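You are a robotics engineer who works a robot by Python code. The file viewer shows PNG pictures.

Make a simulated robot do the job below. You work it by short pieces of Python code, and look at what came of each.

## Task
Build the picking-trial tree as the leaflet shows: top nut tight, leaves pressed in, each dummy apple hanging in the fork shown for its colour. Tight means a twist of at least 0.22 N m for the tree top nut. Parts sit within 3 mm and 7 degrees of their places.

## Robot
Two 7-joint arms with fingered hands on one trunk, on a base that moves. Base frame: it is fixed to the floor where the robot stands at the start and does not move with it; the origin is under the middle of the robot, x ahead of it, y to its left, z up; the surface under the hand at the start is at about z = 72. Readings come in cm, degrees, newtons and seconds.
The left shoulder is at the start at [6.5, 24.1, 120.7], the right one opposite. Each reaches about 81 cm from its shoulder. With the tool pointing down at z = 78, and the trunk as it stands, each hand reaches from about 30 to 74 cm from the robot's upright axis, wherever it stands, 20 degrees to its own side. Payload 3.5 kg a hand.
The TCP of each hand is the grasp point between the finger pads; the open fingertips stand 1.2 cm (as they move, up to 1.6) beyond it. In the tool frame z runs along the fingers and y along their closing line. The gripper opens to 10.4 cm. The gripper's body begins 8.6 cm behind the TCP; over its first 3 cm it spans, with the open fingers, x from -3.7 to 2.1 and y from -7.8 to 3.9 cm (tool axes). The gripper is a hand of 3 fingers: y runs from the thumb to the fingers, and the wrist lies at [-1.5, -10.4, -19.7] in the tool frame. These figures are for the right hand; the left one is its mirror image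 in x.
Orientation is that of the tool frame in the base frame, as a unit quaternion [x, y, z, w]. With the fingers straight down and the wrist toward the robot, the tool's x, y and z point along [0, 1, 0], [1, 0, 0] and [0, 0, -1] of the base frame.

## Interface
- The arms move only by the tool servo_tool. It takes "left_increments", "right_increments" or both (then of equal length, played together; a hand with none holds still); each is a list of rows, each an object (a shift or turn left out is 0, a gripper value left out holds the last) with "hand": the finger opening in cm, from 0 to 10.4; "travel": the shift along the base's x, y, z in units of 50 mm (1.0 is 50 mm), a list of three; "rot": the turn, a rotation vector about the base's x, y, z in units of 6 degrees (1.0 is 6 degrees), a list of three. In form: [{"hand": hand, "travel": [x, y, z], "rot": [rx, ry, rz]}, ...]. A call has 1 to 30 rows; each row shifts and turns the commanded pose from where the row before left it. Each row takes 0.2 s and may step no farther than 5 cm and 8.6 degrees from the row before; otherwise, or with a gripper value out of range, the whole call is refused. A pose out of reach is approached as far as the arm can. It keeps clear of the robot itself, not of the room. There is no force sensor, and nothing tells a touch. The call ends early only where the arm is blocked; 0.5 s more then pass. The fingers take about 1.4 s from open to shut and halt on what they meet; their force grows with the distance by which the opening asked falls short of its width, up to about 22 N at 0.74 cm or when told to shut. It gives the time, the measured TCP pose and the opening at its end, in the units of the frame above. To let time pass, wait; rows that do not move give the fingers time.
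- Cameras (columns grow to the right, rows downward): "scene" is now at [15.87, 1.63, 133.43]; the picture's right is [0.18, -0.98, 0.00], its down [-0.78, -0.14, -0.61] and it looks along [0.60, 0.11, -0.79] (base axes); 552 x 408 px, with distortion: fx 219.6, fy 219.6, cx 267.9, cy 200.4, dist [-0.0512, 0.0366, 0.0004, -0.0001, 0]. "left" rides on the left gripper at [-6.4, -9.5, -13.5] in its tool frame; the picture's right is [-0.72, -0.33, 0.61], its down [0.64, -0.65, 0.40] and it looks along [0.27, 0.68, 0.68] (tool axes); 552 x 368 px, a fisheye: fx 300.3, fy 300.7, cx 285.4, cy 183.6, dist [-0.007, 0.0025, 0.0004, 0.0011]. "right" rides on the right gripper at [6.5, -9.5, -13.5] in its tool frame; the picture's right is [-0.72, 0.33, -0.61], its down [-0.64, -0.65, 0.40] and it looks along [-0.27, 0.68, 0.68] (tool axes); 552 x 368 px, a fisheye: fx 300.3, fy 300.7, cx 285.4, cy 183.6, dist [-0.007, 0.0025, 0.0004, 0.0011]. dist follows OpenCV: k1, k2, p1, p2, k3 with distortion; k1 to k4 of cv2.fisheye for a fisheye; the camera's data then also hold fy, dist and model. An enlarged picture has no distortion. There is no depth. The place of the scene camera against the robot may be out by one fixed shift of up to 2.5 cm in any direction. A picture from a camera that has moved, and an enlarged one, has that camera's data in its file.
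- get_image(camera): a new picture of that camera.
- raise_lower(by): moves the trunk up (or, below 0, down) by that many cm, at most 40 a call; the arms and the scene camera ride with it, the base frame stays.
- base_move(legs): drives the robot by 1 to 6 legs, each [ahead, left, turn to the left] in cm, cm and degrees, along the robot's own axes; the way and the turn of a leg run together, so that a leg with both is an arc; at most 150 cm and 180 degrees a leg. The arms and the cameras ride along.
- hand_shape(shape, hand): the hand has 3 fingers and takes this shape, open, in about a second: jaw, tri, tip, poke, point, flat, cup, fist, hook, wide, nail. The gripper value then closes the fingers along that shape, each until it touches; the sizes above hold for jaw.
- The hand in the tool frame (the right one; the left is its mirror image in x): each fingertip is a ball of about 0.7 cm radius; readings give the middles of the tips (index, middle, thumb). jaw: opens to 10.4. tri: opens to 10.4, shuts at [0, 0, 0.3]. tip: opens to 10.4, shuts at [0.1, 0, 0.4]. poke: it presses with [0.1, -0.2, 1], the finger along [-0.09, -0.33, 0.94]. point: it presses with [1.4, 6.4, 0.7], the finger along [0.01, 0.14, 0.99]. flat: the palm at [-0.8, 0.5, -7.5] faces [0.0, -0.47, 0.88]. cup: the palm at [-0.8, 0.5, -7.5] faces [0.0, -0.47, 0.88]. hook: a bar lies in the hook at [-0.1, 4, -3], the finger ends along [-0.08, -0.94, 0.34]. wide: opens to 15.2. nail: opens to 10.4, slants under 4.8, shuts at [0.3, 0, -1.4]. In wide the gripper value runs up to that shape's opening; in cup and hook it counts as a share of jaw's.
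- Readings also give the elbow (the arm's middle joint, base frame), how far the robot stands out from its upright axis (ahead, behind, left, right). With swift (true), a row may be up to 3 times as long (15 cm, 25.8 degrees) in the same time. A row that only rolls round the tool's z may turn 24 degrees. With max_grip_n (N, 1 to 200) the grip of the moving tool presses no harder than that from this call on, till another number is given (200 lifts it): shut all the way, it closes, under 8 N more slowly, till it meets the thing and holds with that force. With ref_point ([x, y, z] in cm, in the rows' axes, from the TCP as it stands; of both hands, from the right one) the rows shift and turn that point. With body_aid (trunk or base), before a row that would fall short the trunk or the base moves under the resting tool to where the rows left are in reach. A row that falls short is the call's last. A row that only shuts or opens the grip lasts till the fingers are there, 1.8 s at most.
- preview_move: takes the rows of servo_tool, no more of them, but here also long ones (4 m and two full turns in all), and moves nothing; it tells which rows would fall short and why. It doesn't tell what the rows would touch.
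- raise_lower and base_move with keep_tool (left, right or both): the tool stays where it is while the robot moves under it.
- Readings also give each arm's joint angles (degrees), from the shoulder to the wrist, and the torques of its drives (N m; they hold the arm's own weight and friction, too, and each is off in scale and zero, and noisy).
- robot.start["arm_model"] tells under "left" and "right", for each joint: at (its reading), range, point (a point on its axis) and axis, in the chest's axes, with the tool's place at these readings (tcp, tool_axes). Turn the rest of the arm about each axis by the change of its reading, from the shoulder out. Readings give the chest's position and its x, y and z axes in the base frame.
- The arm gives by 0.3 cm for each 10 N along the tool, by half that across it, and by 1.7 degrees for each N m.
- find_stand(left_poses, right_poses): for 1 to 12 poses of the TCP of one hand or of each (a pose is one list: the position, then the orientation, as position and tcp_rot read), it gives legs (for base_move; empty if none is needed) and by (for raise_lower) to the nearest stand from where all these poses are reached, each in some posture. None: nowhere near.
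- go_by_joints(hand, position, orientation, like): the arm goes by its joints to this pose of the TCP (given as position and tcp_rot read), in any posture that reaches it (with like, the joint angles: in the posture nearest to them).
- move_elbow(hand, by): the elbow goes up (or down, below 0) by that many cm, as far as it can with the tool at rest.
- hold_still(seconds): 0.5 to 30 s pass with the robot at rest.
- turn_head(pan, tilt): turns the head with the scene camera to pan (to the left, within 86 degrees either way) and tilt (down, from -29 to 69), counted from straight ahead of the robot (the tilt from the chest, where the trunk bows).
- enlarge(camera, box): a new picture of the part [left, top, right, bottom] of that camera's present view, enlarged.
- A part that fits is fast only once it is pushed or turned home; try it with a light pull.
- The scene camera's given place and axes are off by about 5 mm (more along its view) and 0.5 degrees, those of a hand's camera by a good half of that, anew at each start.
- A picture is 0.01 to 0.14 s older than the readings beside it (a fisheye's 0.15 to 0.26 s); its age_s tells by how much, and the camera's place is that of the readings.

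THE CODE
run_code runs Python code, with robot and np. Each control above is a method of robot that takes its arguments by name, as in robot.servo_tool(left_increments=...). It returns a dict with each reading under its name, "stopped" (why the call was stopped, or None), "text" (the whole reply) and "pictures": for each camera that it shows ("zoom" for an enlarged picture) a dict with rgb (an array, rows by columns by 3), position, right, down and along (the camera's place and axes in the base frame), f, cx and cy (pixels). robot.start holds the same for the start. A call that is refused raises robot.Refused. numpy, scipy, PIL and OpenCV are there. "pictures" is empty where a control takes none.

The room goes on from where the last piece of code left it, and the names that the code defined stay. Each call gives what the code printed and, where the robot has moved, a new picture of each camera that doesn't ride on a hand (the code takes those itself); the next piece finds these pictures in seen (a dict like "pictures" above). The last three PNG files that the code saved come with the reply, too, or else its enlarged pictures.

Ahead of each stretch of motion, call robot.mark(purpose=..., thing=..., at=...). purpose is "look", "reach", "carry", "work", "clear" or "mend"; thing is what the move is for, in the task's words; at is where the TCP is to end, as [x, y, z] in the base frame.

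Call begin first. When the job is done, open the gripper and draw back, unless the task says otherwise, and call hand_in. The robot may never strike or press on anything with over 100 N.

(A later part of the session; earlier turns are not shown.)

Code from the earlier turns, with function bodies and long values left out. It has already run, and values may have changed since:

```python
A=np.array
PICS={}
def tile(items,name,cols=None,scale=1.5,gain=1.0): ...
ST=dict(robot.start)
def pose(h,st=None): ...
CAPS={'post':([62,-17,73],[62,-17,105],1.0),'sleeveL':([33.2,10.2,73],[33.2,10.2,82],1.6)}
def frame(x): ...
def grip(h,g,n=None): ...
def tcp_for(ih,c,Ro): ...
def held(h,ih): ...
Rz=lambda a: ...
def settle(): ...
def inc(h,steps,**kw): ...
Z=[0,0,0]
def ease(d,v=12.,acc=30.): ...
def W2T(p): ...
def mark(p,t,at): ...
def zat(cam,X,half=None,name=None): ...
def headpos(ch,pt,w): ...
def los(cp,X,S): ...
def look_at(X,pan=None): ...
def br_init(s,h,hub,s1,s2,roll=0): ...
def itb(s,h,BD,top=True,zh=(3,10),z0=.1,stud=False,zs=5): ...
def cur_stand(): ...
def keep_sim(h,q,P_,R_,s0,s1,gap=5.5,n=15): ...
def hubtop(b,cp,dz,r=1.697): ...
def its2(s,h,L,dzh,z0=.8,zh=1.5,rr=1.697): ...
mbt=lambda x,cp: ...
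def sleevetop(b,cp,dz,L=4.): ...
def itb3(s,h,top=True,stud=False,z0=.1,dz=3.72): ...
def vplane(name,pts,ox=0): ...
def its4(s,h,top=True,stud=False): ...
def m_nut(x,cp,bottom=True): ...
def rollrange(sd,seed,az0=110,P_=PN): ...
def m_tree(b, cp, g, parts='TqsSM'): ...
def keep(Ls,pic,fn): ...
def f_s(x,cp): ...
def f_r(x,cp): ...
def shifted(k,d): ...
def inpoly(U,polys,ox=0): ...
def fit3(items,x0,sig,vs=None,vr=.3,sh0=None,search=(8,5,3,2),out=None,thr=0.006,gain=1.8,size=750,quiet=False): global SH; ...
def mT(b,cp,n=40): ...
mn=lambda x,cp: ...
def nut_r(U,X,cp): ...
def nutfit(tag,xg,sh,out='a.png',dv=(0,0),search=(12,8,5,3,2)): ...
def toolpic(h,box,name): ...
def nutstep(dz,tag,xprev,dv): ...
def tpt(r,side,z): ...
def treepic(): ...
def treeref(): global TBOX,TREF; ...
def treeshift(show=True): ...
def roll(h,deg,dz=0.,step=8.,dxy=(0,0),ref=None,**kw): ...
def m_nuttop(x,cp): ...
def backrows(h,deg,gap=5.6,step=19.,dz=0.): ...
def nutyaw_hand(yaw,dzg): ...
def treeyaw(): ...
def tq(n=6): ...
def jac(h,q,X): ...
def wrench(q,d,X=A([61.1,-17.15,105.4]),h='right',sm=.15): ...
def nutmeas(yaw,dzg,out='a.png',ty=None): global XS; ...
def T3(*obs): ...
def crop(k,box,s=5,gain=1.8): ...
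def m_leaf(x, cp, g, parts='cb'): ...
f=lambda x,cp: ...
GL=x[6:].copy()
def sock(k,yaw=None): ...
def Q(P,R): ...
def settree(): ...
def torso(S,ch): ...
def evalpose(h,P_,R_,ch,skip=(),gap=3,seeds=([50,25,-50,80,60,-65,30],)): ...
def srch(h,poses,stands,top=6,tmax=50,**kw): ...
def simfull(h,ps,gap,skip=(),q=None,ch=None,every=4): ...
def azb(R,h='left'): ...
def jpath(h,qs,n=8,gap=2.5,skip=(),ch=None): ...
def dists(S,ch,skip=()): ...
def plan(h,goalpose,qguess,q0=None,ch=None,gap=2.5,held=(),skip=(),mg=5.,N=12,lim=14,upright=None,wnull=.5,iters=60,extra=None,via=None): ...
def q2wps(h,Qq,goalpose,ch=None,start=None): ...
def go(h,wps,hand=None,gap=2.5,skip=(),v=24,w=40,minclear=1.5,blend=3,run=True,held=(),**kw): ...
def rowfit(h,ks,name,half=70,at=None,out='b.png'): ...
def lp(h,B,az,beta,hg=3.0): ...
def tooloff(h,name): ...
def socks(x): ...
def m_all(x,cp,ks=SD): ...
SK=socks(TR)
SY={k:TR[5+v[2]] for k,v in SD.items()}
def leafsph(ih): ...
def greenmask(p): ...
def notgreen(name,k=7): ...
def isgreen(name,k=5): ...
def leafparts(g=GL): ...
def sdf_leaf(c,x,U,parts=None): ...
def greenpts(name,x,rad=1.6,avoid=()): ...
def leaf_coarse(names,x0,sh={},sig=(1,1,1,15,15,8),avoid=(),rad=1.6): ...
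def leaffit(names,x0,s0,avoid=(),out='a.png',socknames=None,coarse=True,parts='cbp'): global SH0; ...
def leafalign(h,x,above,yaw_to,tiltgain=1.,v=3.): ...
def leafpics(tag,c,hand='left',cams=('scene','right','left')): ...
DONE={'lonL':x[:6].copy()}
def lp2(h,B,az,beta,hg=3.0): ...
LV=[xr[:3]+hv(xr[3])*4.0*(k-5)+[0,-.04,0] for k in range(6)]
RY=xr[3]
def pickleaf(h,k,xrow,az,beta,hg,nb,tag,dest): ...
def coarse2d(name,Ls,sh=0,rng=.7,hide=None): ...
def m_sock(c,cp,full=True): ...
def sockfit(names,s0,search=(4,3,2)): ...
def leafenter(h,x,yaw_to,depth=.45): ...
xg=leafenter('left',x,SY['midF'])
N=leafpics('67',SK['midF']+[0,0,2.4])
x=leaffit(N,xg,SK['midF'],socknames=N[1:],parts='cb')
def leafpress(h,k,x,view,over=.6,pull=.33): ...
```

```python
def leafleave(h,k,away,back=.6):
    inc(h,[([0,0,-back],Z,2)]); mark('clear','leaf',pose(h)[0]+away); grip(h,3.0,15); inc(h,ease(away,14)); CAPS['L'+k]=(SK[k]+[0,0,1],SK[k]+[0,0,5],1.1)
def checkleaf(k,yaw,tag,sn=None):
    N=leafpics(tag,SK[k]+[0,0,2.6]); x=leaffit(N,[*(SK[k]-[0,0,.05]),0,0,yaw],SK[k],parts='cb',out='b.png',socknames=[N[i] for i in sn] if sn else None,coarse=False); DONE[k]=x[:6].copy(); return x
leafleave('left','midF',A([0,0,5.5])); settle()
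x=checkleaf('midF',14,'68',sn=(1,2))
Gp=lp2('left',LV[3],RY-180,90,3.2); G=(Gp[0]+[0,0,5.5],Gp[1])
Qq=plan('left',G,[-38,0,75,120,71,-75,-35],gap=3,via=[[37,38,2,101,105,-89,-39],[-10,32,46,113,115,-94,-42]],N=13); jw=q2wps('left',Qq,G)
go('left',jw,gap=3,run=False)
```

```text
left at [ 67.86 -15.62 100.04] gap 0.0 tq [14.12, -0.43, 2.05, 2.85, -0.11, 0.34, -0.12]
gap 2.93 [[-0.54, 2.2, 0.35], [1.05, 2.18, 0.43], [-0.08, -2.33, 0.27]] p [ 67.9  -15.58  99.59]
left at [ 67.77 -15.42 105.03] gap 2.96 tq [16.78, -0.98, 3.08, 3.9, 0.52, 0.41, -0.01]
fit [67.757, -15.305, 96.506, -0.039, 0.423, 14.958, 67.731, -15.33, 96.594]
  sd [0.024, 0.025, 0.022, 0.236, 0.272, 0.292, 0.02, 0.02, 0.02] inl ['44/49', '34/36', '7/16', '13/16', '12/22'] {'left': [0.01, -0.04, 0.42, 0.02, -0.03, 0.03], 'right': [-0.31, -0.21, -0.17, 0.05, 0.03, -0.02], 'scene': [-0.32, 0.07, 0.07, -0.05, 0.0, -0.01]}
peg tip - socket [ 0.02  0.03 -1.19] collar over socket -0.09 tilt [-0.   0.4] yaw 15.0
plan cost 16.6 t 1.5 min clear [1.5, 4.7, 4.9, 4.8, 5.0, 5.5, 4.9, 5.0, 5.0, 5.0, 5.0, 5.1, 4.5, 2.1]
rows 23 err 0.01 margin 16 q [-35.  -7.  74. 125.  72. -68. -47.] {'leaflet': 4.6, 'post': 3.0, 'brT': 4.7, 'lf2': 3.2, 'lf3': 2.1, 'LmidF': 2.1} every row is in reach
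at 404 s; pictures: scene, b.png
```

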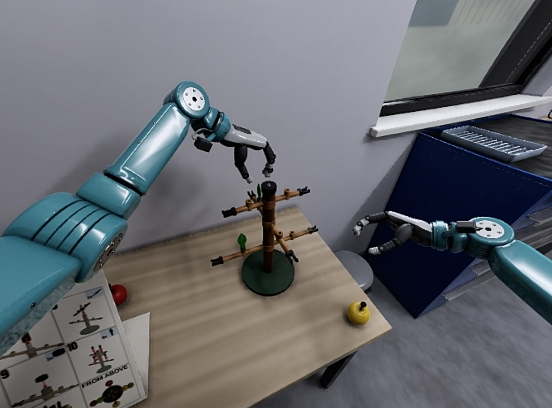

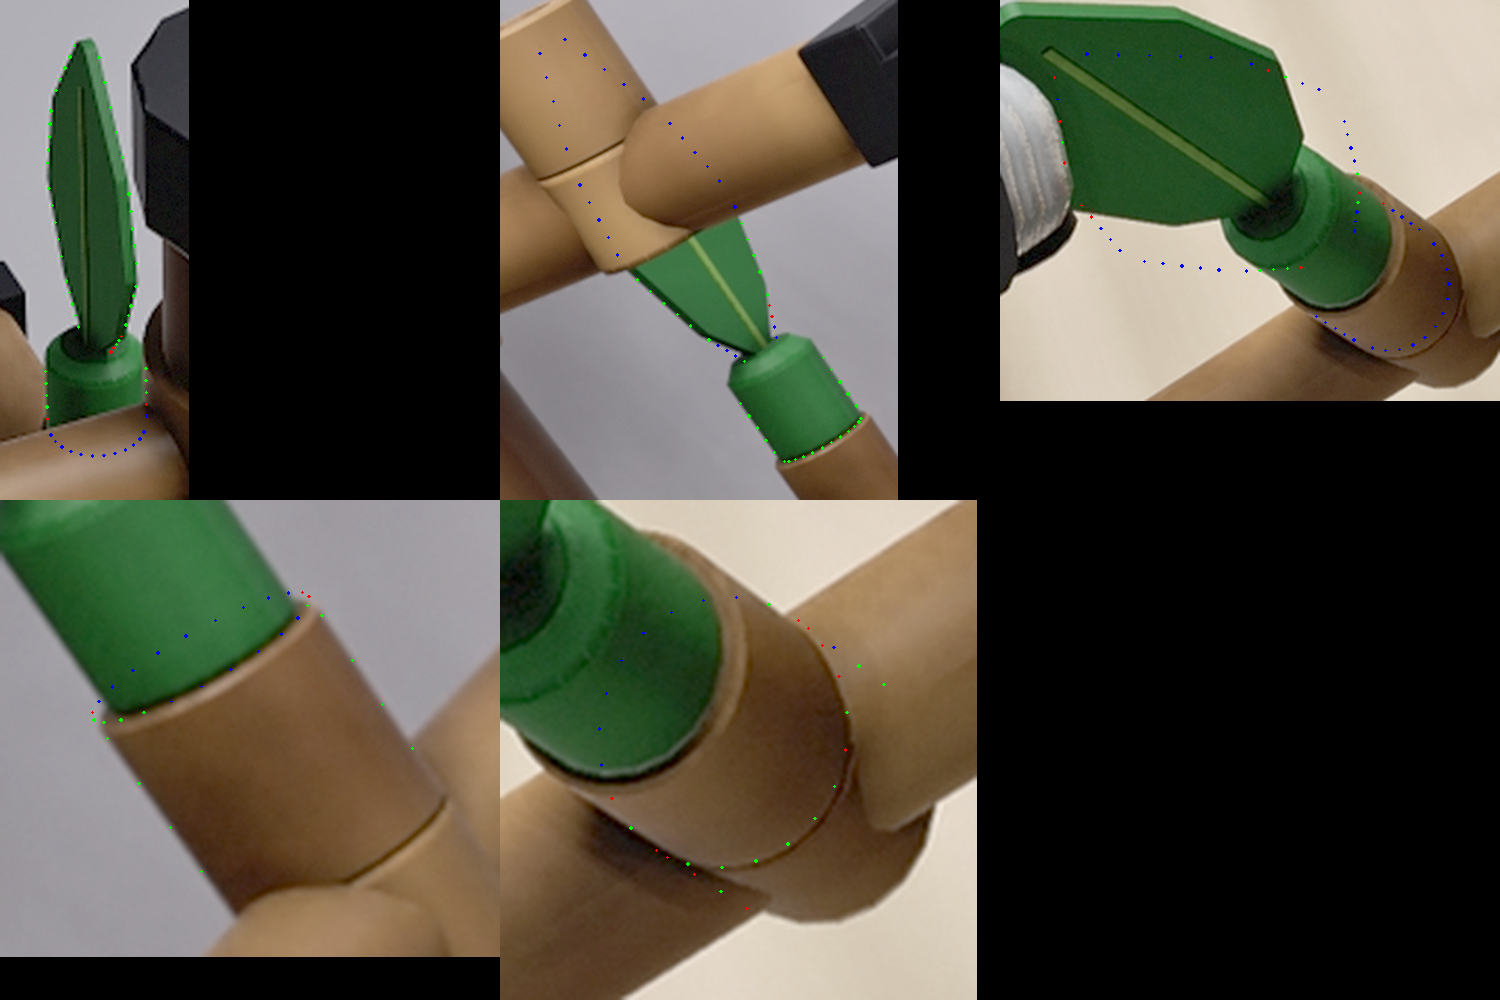

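```python
mark('reach','leaf',Gp[0])
go('left',jw,hand=3.0,gap=3); settle()
xr2=rowfit('left',[1,2,3],'l69',75,out='c.png'); ROWPIC='l69'
if np.linalg.norm(xr2[:3]-LV[3])<.5: IHl=pickleaf('left',3,xr2,RY-180,90,3.2,[-1],'70',SK['midN'])
G=tcp_for(IHl,SK['midN']+[0,0,2.2],Rz(SY['midN'])); print(W2T(G[0]),azb(G[1]))
Qq=plan('left',G,[65,0,-40,92,55,-85,-20],held=leafsph(IHl),gap=0.3,via=[[-16,34,48,106,123,-97,-29],[30,40,5,115,100,-90,-20]],N=13); jw=q2wps('left',Qq,G)
go('left',jw,gap=.3,held=leafsph(IHl),run=False)
```

```text
rows 23 err 0.01 margin 16 q [-35.  -7.  74. 125.  72. -68. -47.] {'leaflet': 4.6, 'post': 3.0, 'brT': 4.7, 'lf2': 3.2, 'lf3': 2.1, 'LmidF': 2.1} every row is in reach
left at [32.62 34.77 82.65] err [-0.03 -0.27  0.12] [ 0.1 -0.  -0.1] gap 2.96 q [-43.  -5.  68. 126.  74. -59. -44.] t 408.6
fit [24.428, 41.292, 73.618, 102.011]
  sd [0.009, 0.004, 0.014, 0.065] inl ['142/176'] {'left': [0.0, 0.0, -0.0, 0.0, -0.0, 0.0]}
off the nominal [-0.05 -0.05  0.18]
left at [24.84 41.04 77.26] gap 2.96 tq [-5.85, 2.77, 3.54, 3.88, 0.43, 0.42, -0.02]
fit [24.579, 41.346, 73.586, 0.0, 0.0, 101.717]
  sd [0.03, 0.019, 0.039, 0.237] inl ['39/52'] {'left': [-0.0, -0.0, 0.0, -0.0, -0.0, 0.0]}
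pinch error [-0.05 -0.13  0.03]
gap 0.0 [[-0.57, 0.4, 0.35], [1.08, 0.5, 0.38], [0.03, -0.82, 0.31]] p [24.79 41.05 77.24]
left at [24.92 41.21 85.44] gap 0.0 tq [-7.11, 2.7, 4.2, 3.32, 0.45, 0.52, -0.01]
fit [24.846, 41.596, 81.534, 1.14, 2.341, 97.345]
  sd [0.045, 0.036, 0.07, 0.175, 0.273, 0.924] inl ['37/44'] {'left': [0.0, 0.0, 0.0, 0.0, -0.0, 0.0]}
in hand [ 0.44 -0.68  3.6 ] normal [ 0.02 -0.98 -0.2 ] [[-0.31, 0.38, 0.41], [1.08, 0.5, 0.38], [0.09, -0.72, 0.27]]
[ 50.16 -29.52 102.46] (-177, 78, 12)
plan cost 13.1 t 1.8 min clear [3.4, 4.8, 5.1, 5.0, 5.0, 5.2, 6.0, 5.7, 5.0, 5.3, 6.2, 5.8, 4.2, 1.6]
rows 21 err 0.01 margin 11 q [ 64.  13. -44.  97.  62. -77.  -6.] {'leaflet': 4.3, 'post': 3.0, 'brM': 1.6, 'brT': 3.6, 'lf1': 4.7, 'lf2': 2.7} every row is in reach
at 414 s; pictures: scene, c.png, b.png, a.png
```

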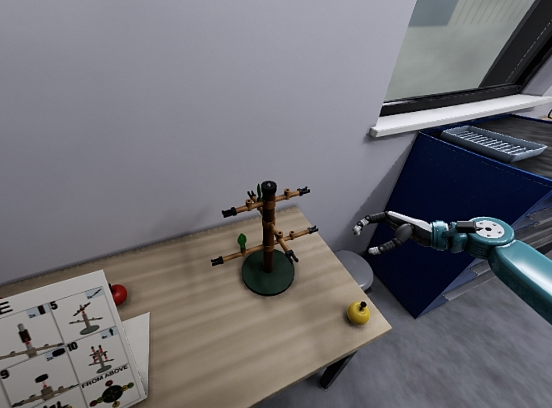

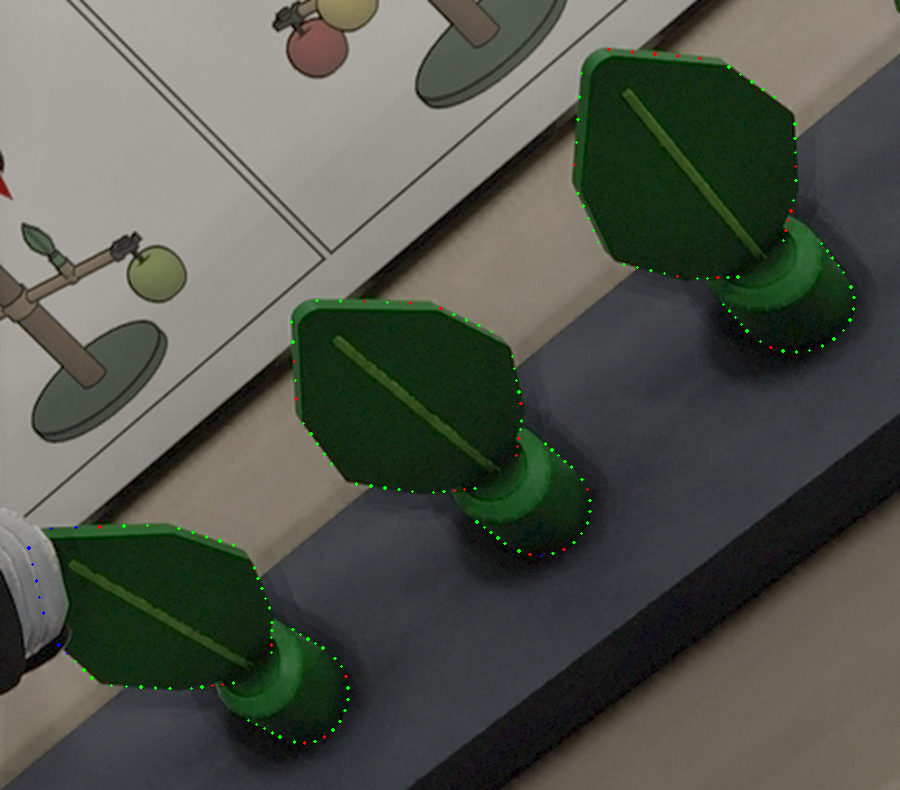

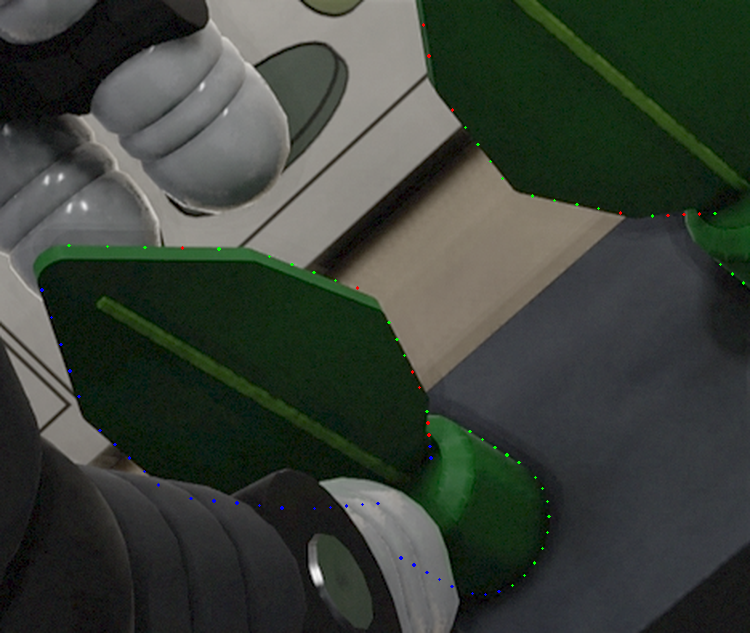

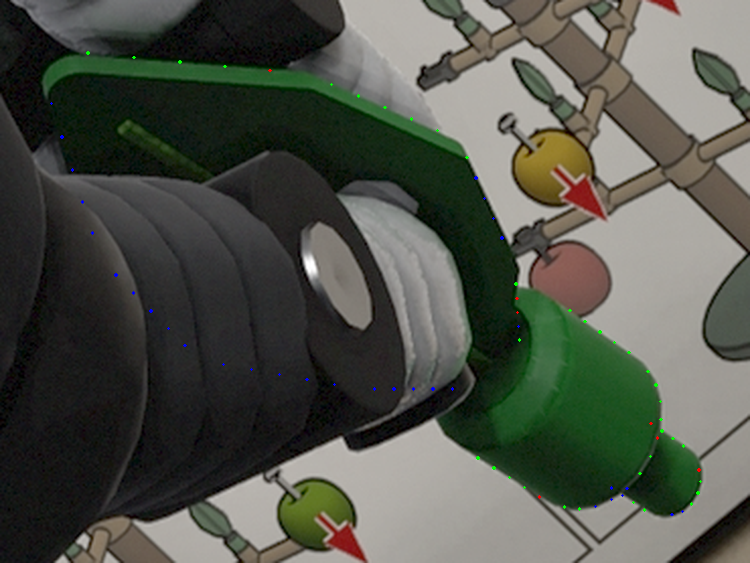

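```python
go('left',jw,gap=.3,held=leafsph(IHl),minclear=1.4); settle()
N=leafpics('71',SK['midN']+[0,0,3.3]); tile([PICS[n] for n in N],'b.png',gain=1.6,cols=3,scale=1.1)
SH0={'scene':A([-.25,-.03,.1]),'right':A([0,0,-.1])}
AV=[DONE['midF'],DONE['lonL']]
x=leaffit(N,held('left',IHl),SK['midN'],avoid=AV)
```

```text
rows 21 err 0.01 margin 11 q [ 64.  13. -44.  97.  62. -77.  -6.] {'leaflet': 4.3, 'post': 3.0, 'brM': 1.6, 'brT': 3.6, 'lf1': 4.7, 'lf2': 2.7} every row is in reach
left at [ 50.09 -29.34 102.1 ] err [-0.1   0.16 -0.36] [ 0.  -0.2 -0.3] gap 0.0 q [ 63.  12. -43.  97.  61. -78.  -7.] t 419.0
fit [55.238, -18.226, 98.553, -3.246, -0.671, 8.392, 55.598, -18.348, 96.594]
  sd [0.021, 0.021, 0.021, 0.234, 0.181, 0.625, 0.02, 0.02, 0.02] inl ['38/47', '42/55', '44/50', '23/28', '31/32', '20/26'] {'left': [-0.17, 0.37, -0.08, -0.09, 0.0, 0.02], 'right': [-0.0, 0.14, -0.16, -0.11, 0.07, -0.02], 'scene': [-0.11, -0.0, 0.03, -0.18, 0.1, 0.01]}
peg tip - socket [-0.35  0.06  0.86] collar over socket 1.96 tilt [-3.2 -0.7] yaw 8.4
at 419 s; pictures: scene, b.png, a.png
```

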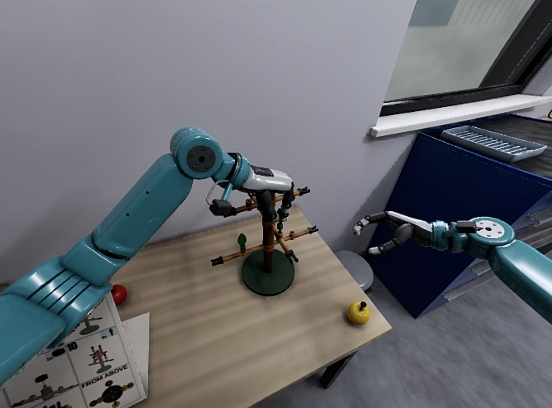

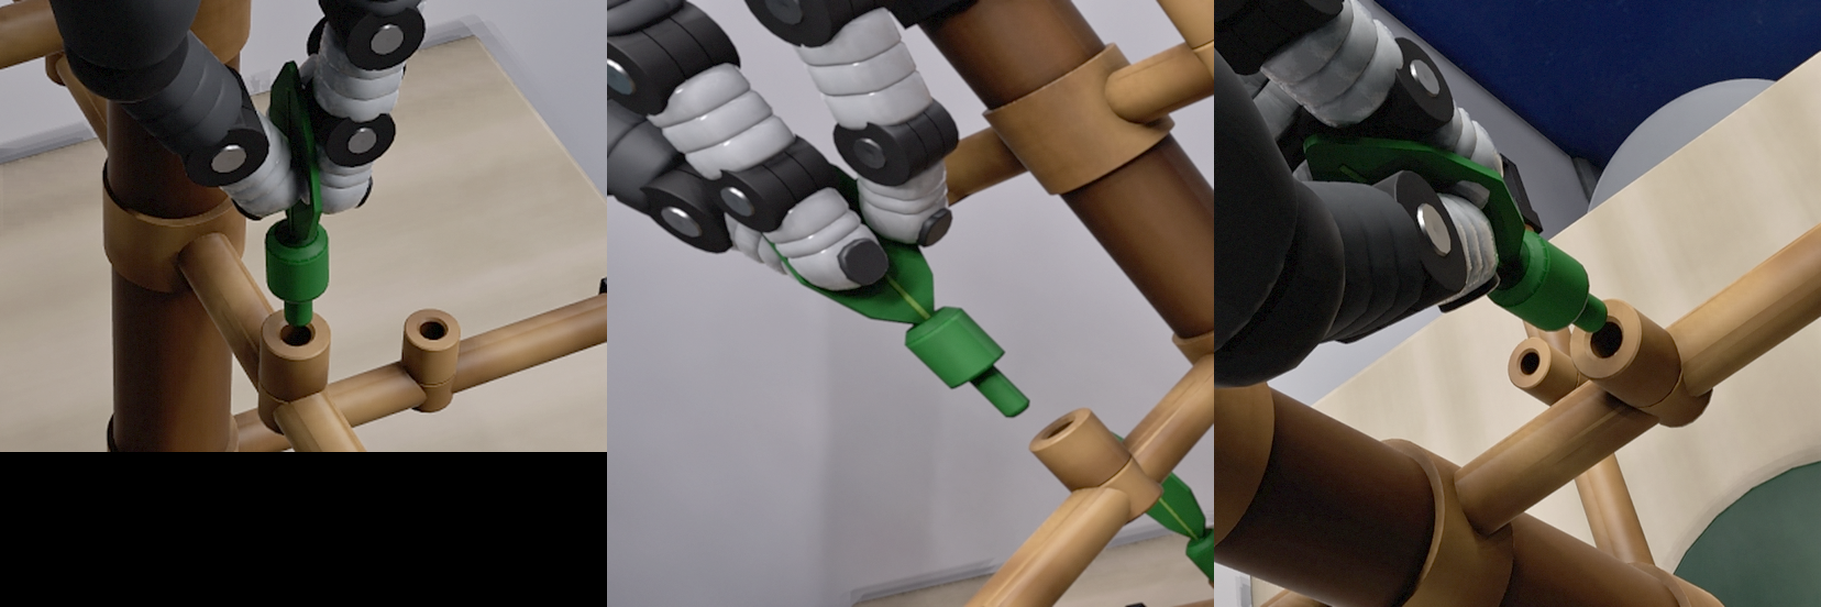

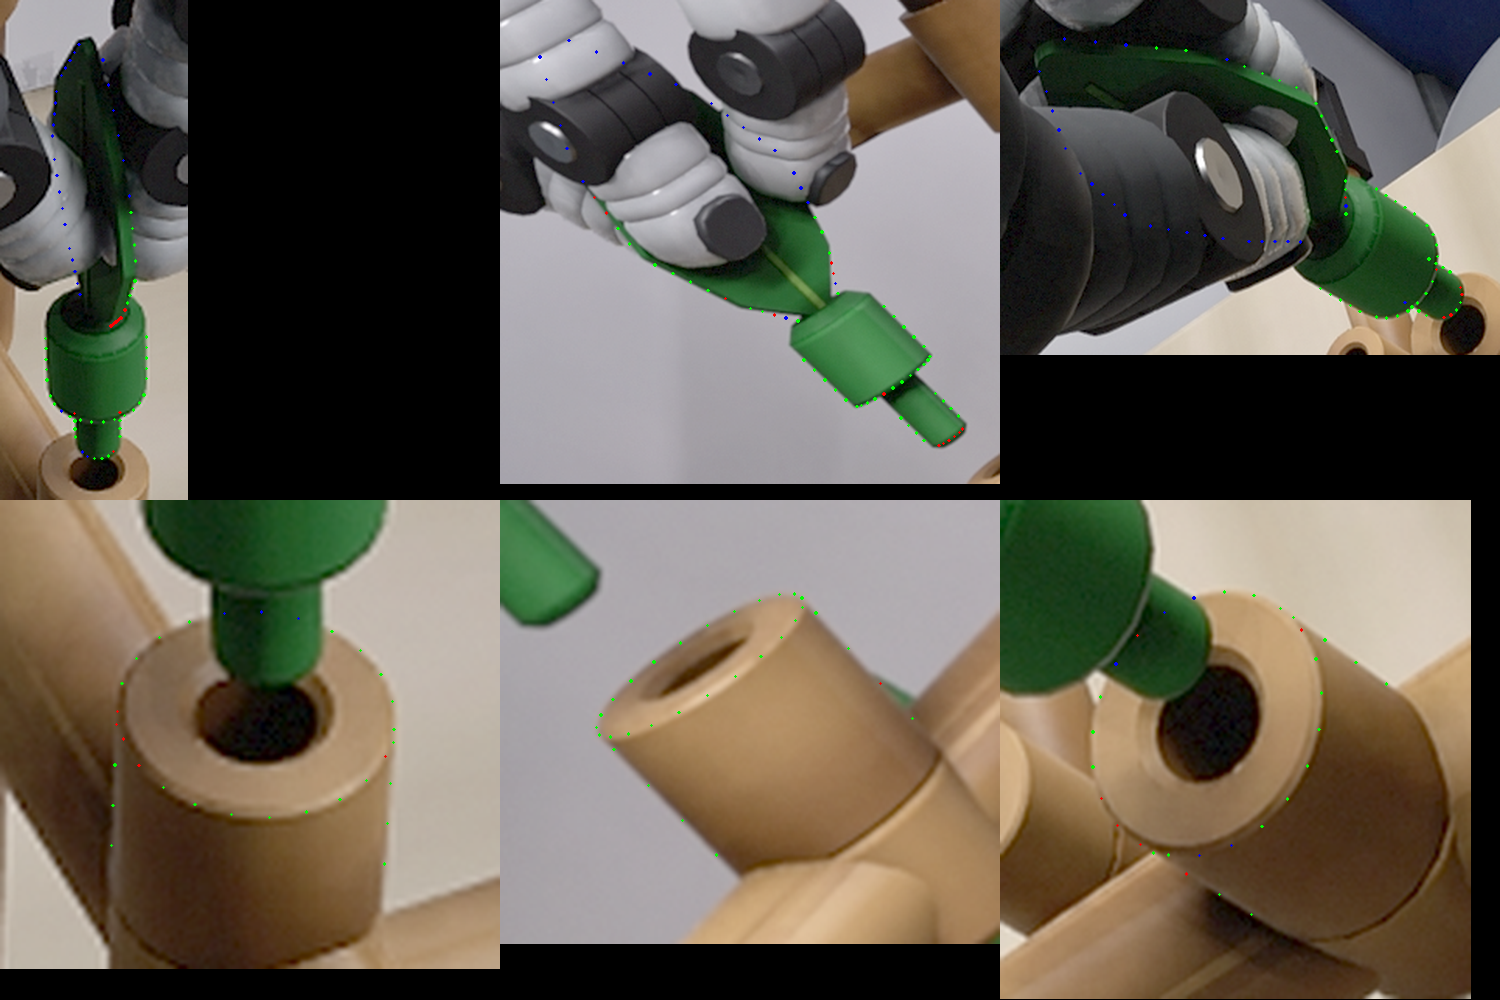

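```python
def alignenter(h,k,x,yaw,tag,sn=None,cams=('scene','right','left')):
    xg=leafalign(h,x,.42,yaw)
    for it in range(2):
        N=leafpics(tag+'a',SK[k]+[0,0,3],cams=cams); x=leaffit(N,xg,SK[k],avoid=AV,socknames=[N[i] for i in sn] if sn else None,out='b.png')
        c,R=frame(x); t=c-R[:,2]*GL[11]-x[6:9]
        if np.hypot(*t[:2])<.2 and np.hypot(*x[3:5])<2.5: break
        if it: raise RuntimeError('not aligned')
        xg=leafalign(h,x,.38,yaw)
    xg=leafenter(h,x,yaw)
    N=leafpics(tag+'b',SK[k]+[0,0,2.4],cams=cams); return leaffit(N,xg,SK[k],avoid=AV,socknames=[N[i] for i in sn] if sn else None,parts='cb')
x=alignenter('left','midN',x,SY['midN']-1,'72')
```

```text
left at [ 55.31 -18.66 101.93] gap 0.0 tq [13.61, -1.07, 4.49, 2.79, -0.01, 0.58, 0.05]
fit [55.427, -18.36, 98.23, 0.027, 0.006, 14.068, 55.598, -18.348, 96.594]
  sd [0.021, 0.021, 0.021, 0.184, 0.178, 0.456, 0.02, 0.02, 0.02] inl ['41/52', '48/57', '42/51', '24/28', '31/32', '25/26'] {'left': [-0.34, 0.35, -0.13, -0.14, 0.04, 0.03], 'right': [0.01, 0.2, -0.19, -0.1, 0.15, 0.02], 'scene': [-0.12, -0.0, 0.01, -0.11, -0.03, -0.03]}
peg tip - socket [-0.17 -0.01  0.54] collar over socket 1.64 tilt [0. 0.] yaw 14.1
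left at [ 55.61 -18.71 101.03] gap 0.0 tq [12.19, -0.15, 3.6, 2.72, 0.06, 0.36, -0.01]
fit [55.581, -18.351, 97.362, 0.8, -0.563, 13.866, 55.599, -18.348, 96.593]
  sd [0.021, 0.021, 0.021, 0.198, 0.198, 0.459, 0.02, 0.02, 0.02] inl ['33/42', '32/41', '34/40', '21/24', '25/28', '23/24'] {'left': [-0.29, 0.27, 0.05, -0.16, -0.03, 0.0], 'right': [-0.02, 0.11, -0.16, -0.07, 0.02, -0.01], 'scene': [-0.14, 0.01, 0.08, -0.05, 0.08, 0.02]}
peg tip - socket [-0.01  0.01 -0.33] collar over socket 0.77 tilt [ 0.8 -0.6] yaw 13.9
at 422 s; pictures: scene, b.png, a.png
```

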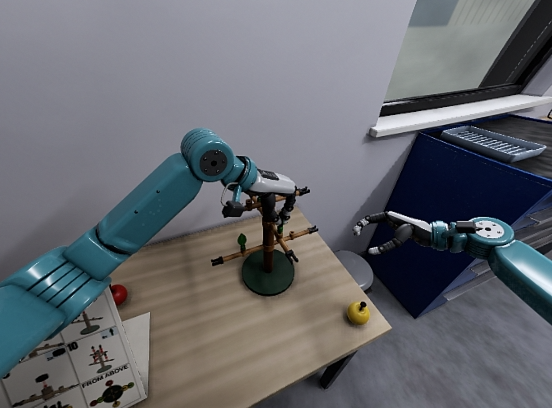

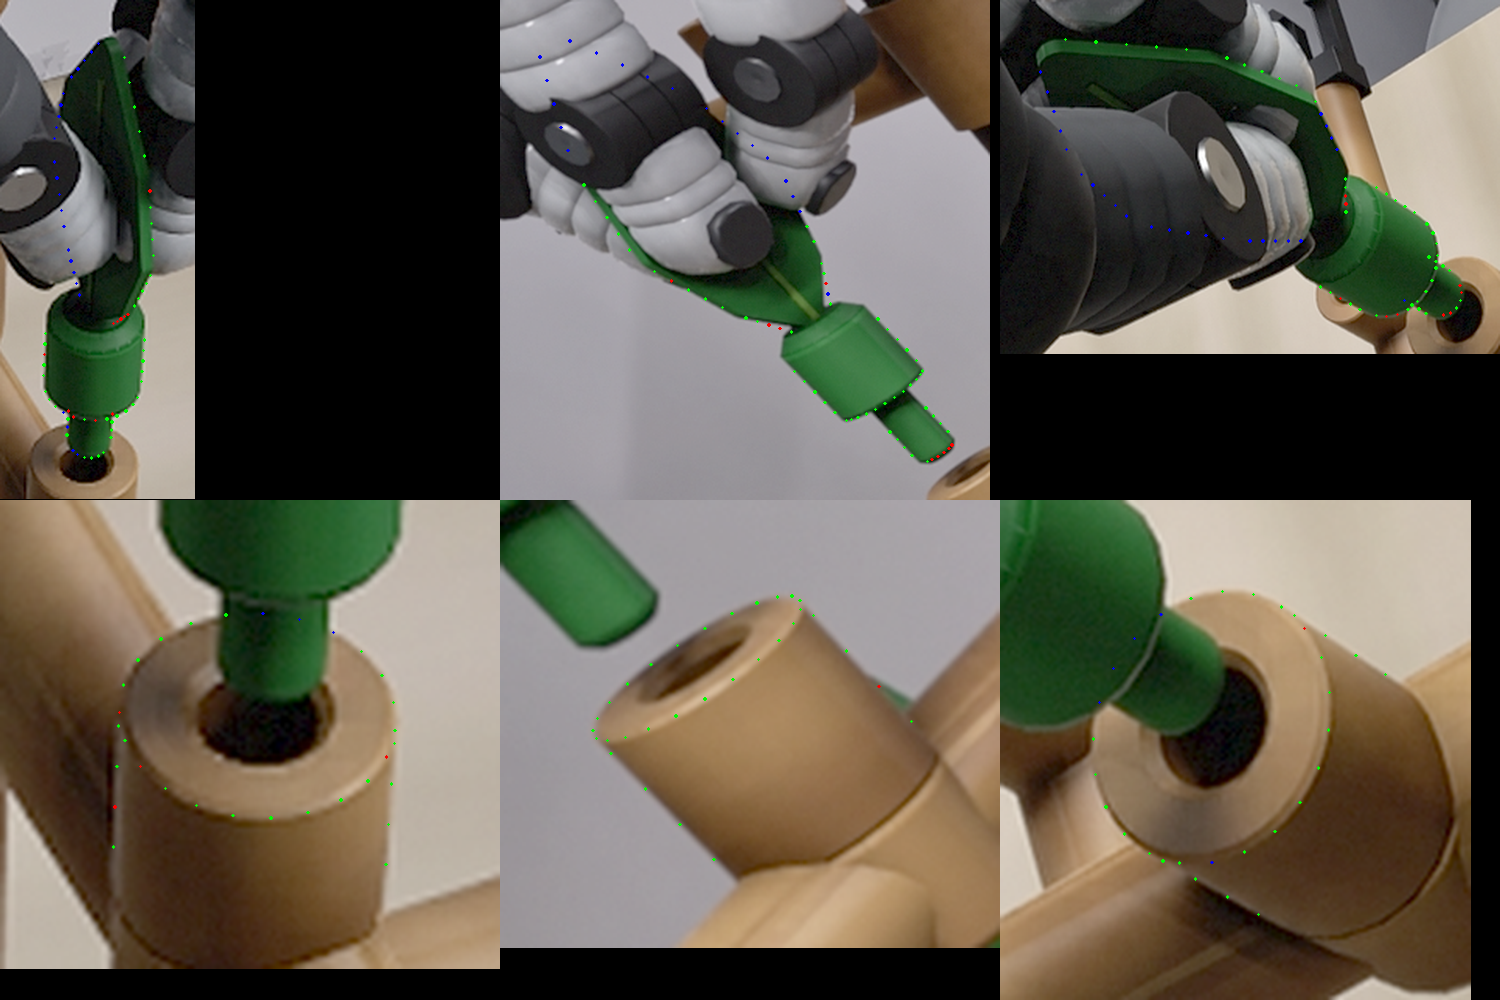

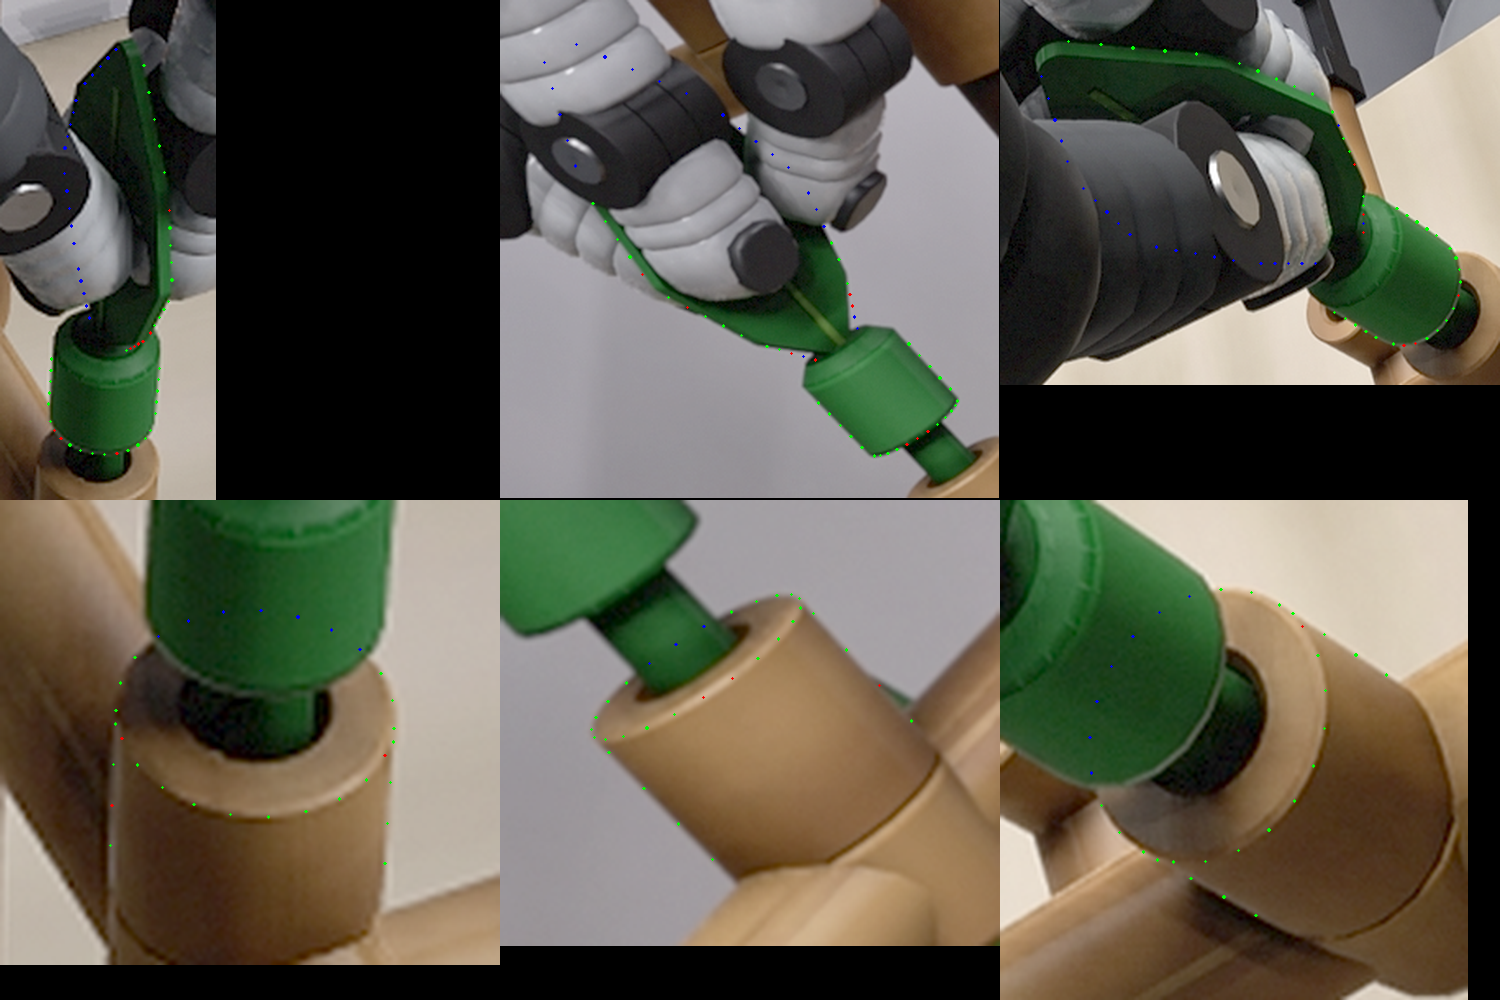

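```python
F=leafpress('left','midN',x,'right')
```

```text
left at [ 55.45 -18.71 100.14] gap 0.0 tq [7.55, 0.52, 0.2, 0.67, -0.16, -0.75, -0.14]
[-0.33 -0.51 -9.87  0.02 -0.   -0.01] [0.71 0.98 1.02 0.1  0.1  0.09]
left at [ 55.38 -18.63 100.16] gap 0.0 tq [12.92, -1.31, 4.29, 3.97, 0.38, 0.64, 0.05]
[-1.48 -0.11  3.36  0.01 -0.    0.02] [0.71 0.97 1.03 0.1  0.1  0.09]
at 425 s; pictures: scene, a.png
```

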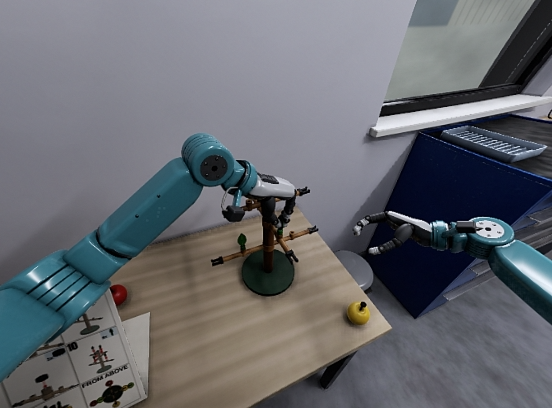

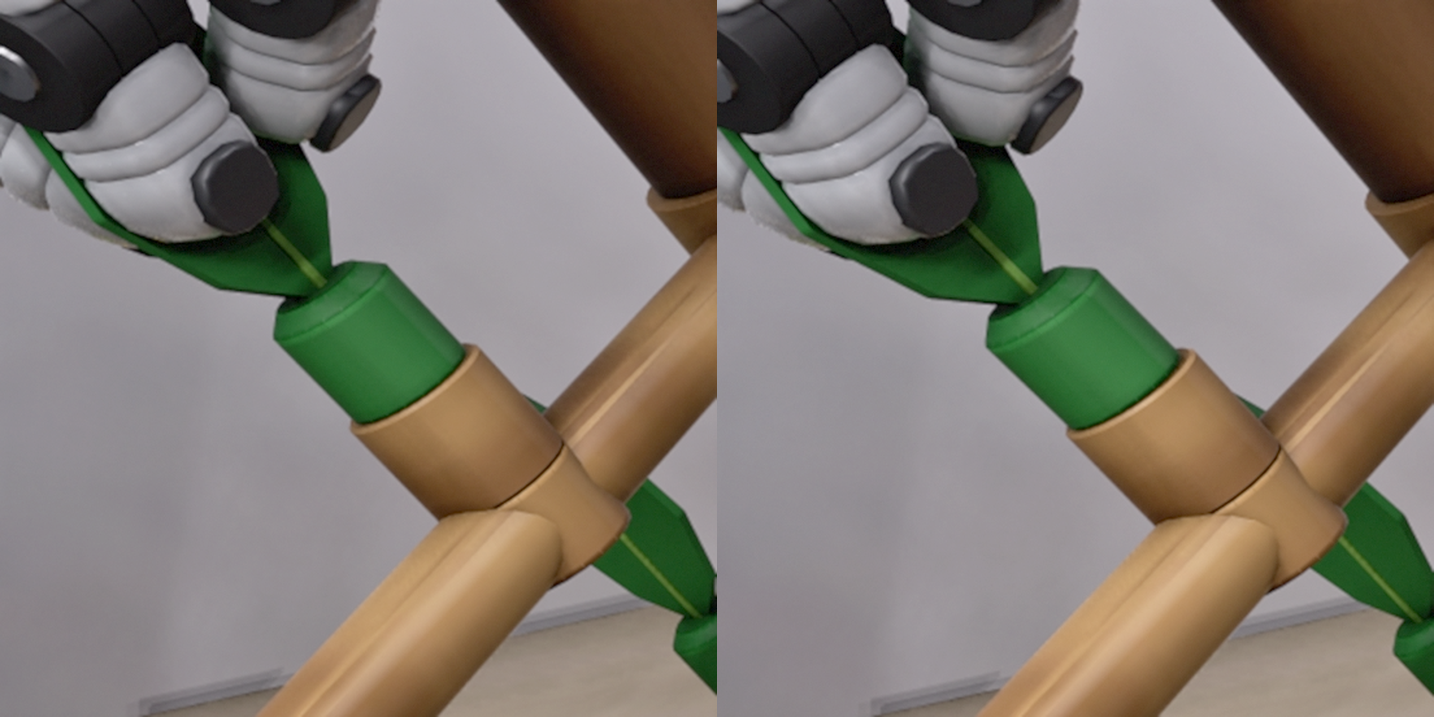

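```python
leafleave('left','midN',A([-.6,-.15,5.5])); settle()
x=checkleaf('midN',14,'73',sn=(0,1)); AV=list(DONE.values())
Gp=lp2('left',LV[2],RY-180,72,3.15); G=(Gp[0]+[0,0,5.5],Gp[1])
Qq=plan('left',G,[-38,0,75,120,71,-75,-35],gap=3,via=[[30,40,5,115,100,-90,-20],[-10,32,46,113,115,-94,-42]],N=12); jw=q2wps('left',Qq,G)
mark('reach','leaf',Gp[0])
go('left',jw,hand=3.0,gap=3); settle()
xr2=rowfit('left',[0,1,2],'l74',75,out='c.png'); ROWPIC='l74'
if np.linalg.norm(xr2[:3]-LV[2])<.5: IHl=pickleaf('left',2,xr2,RY-180,72,3.15,[-1],'75',SK['topR'])
G=tcp_for(IHl,SK['topR']+[0,0,2.2],Rz(SY['topR']+90)); print(W2T(G[0]),azb(G[1]))
Qq=plan('left',G,[92,-1,-72,81,32,-98,94],held=leafsph(IHl),gap=0.3,via=[[-16,34,48,106,123,-97,-29],[45,45,-15,115,80,-90,30]],N=14); jw=q2wps('left',Qq,G)
for q,(p,R) in zip(Qq[1:],jw): print(q.round(0),W2T(p).round(0),azb(R))
go('left',jw,gap=.3,held=leafsph(IHl),run=False)
```

```text
left at [ 55.46 -18.76 100.1 ] gap 0.0 tq [9.75, 0.28, 1.92, 2.17, 0.13, -0.32, -0.01]
gap 2.95 [[-0.6, 2.18, 0.38], [1.06, 2.23, 0.32], [0.01, -2.23, 0.37]] p [ 55.41 -18.72  99.71]
left at [ 54.9  -18.79 105.35] gap 2.95 tq [13.8, -1.4, 4.53, 2.67, 0.09, 0.58, 0.05]
fit [55.546, -18.45, 96.524, -0.936, -0.688, 16.232, 55.597, -18.349, 96.595]
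  sd [0.023, 0.027, 0.024, 0.261, 0.21, 0.402, 0.02, 0.02, 0.02] inl ['6/14', '52/61', '27/48', '14/25', '12/16'] {'left': [-0.29, 0.29, 0.09, 0.04, 0.16, 0.05], 'right': [0.02, 0.3, -0.25, -0.05, -0.14, -0.03], 'scene': [0.48, -0.18, 0.6, 0.08, -0.01, -0.03]}
peg tip - socket [-0.04 -0.12 -1.17] collar over socket -0.07 tilt [-0.9 -0.7] yaw 16.2
plan cost 14.9 t 1.3 min clear [1.8, 4.5, 4.8, 6.3, 6.9, 6.6, 5.2, 4.9, 5.0, 4.9, 5.0, 4.5, 2.0]
rows 20 err 0.01 margin 17 q [-49.   0.  63. 120.  91. -58. -40.] {'leaflet': 4.5, 'post': 3.4, 'brT': 4.9, 'lf1': 3.1, 'lf2': 2.0, 'LmidN': 2.2} every row is in reach
left at [32.91 31.04 82.53] err [ 0.21 -0.09 -0.02] [-0.  -0.2 -0.1] gap 2.95 q [-46.  -1.  65. 120.  89. -62. -40.] t 433.8
fit [25.253, 37.42, 73.439, 102.135]
  sd [0.01, 0.003, 0.014, 0.061] inl ['143/172'] {'left': [0.0, -0.0, -0.0, 0.0, -0.0, -0.0]}
off the nominal [-0.08 -0.01  0.01]
left at [25.55 37.38 77.01] gap 2.95 tq [-6.21, 2.85, 3.53, 3.87, 0.6, 0.2, -0.02]
fit [25.215, 37.375, 73.414, 0.0, 0.0, 103.073]
  sd [0.027, 0.007, 0.026, 0.278] inl ['27/40'] {'left': [0.0, 0.0, 0.0, 0.0, 0.0, -0.0]}
pinch error [-0.05 -0.16 -0.12]
gap 0.03 [[-0.62, 0.31, 0.43], [1.17, 0.46, 0.42], [0.0, -0.88, 0.17]] p [25.52 37.36 76.99]
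left at [25.43 37.67 85.06] gap 0.0 tq [-6.44, 2.29, 4.13, 3.51, 0.66, 0.21, -0.02]
fit [25.666, 37.418, 81.613, 0.234, -2.364, 93.079]
  sd [0.039, 0.014, 0.059, 0.121, 0.271, 1.066] inl ['39/46'] {'left': [0.0, -0.0, 0.0, 0.0, -0.0, 0.0]}
in hand [ 1.16 -0.48  3.32] normal [ 0.09 -0.98 -0.17] [[-0.71, 0.23, 0.4], [1.05, 0.5, 0.27], [-0.01, -0.89, 0.33]]
[ 57.06 -34.43 109.04] (-79, 71, 8)
plan cost 19.7 t 3.4 min clear [3.3, 4.9, 5.6, 5.1, 5.0, 5.0, 5.0, 5.6, 6.2, 6.0, 4.8, 6.1, 5.7, 4.8, 1.5]
[-48.   6.  62. 126.  99. -63. -29.] [36. 25. 88.] (-96, 57, 12)
[-44.  12.  56. 128. 104. -66. -22.] [38. 18. 91.] (-102, 46, 13)
[-37.  19.  49. 129. 108. -67. -14.] [40. 12. 94.] (-108, 36, 14)
[-28.  26.  39. 129. 111. -67.  -7.] [41.  7. 98.] (-116, 28, 15)
[-17.  33.  28. 128. 112. -66.   2.] [ 42.   1. 101.] (-123, 22, 15)
[ -4.  37.  16. 126. 112. -64.  11.] [ 43.  -3. 104.] (-129, 18, 13)
[ 11.  39.   3. 122. 111. -63.  22.] [ 44.  -7. 107.] (-134, 15, 9)
[ 26.  39.  -9. 118. 107. -65.  34.] [ 45. -12. 109.] (-138, 14, 3)
[ 42.  36. -20. 113. 101. -68.  47.] [ 46. -16. 111.] (-140, 16, -5)
[ 57.  31. -30. 108.  93. -74.  60.] [ 47. -20. 113.] (-137, 22, -13)
[ 71.  25. -39. 102.  83. -80.  72.] [ 48. -25. 114.] (-129, 32, -20)
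[ 83.  17. -49.  95.  70. -87.  84.] [ 50. -29. 114.] (-113, 45, -20)
[ 92.   7. -61.  87.  55. -94.  95.] [ 53. -33. 112.] (-95, 61, -11)
[  96.   -3.  -76.   77.   37. -100.  105.] [ 57. -34. 109.] (-79, 71, 8)
rows 27 err 0.02 margin 15 q [ 99.  -2. -80.  77.  41. -98. 108.] {'post': 2.5, 'brT': 1.5, 'lf0': 4.5, 'lf1': 2.6} every row is in reach
at 440 s; pictures: scene, c.png, b.png, a.png
```

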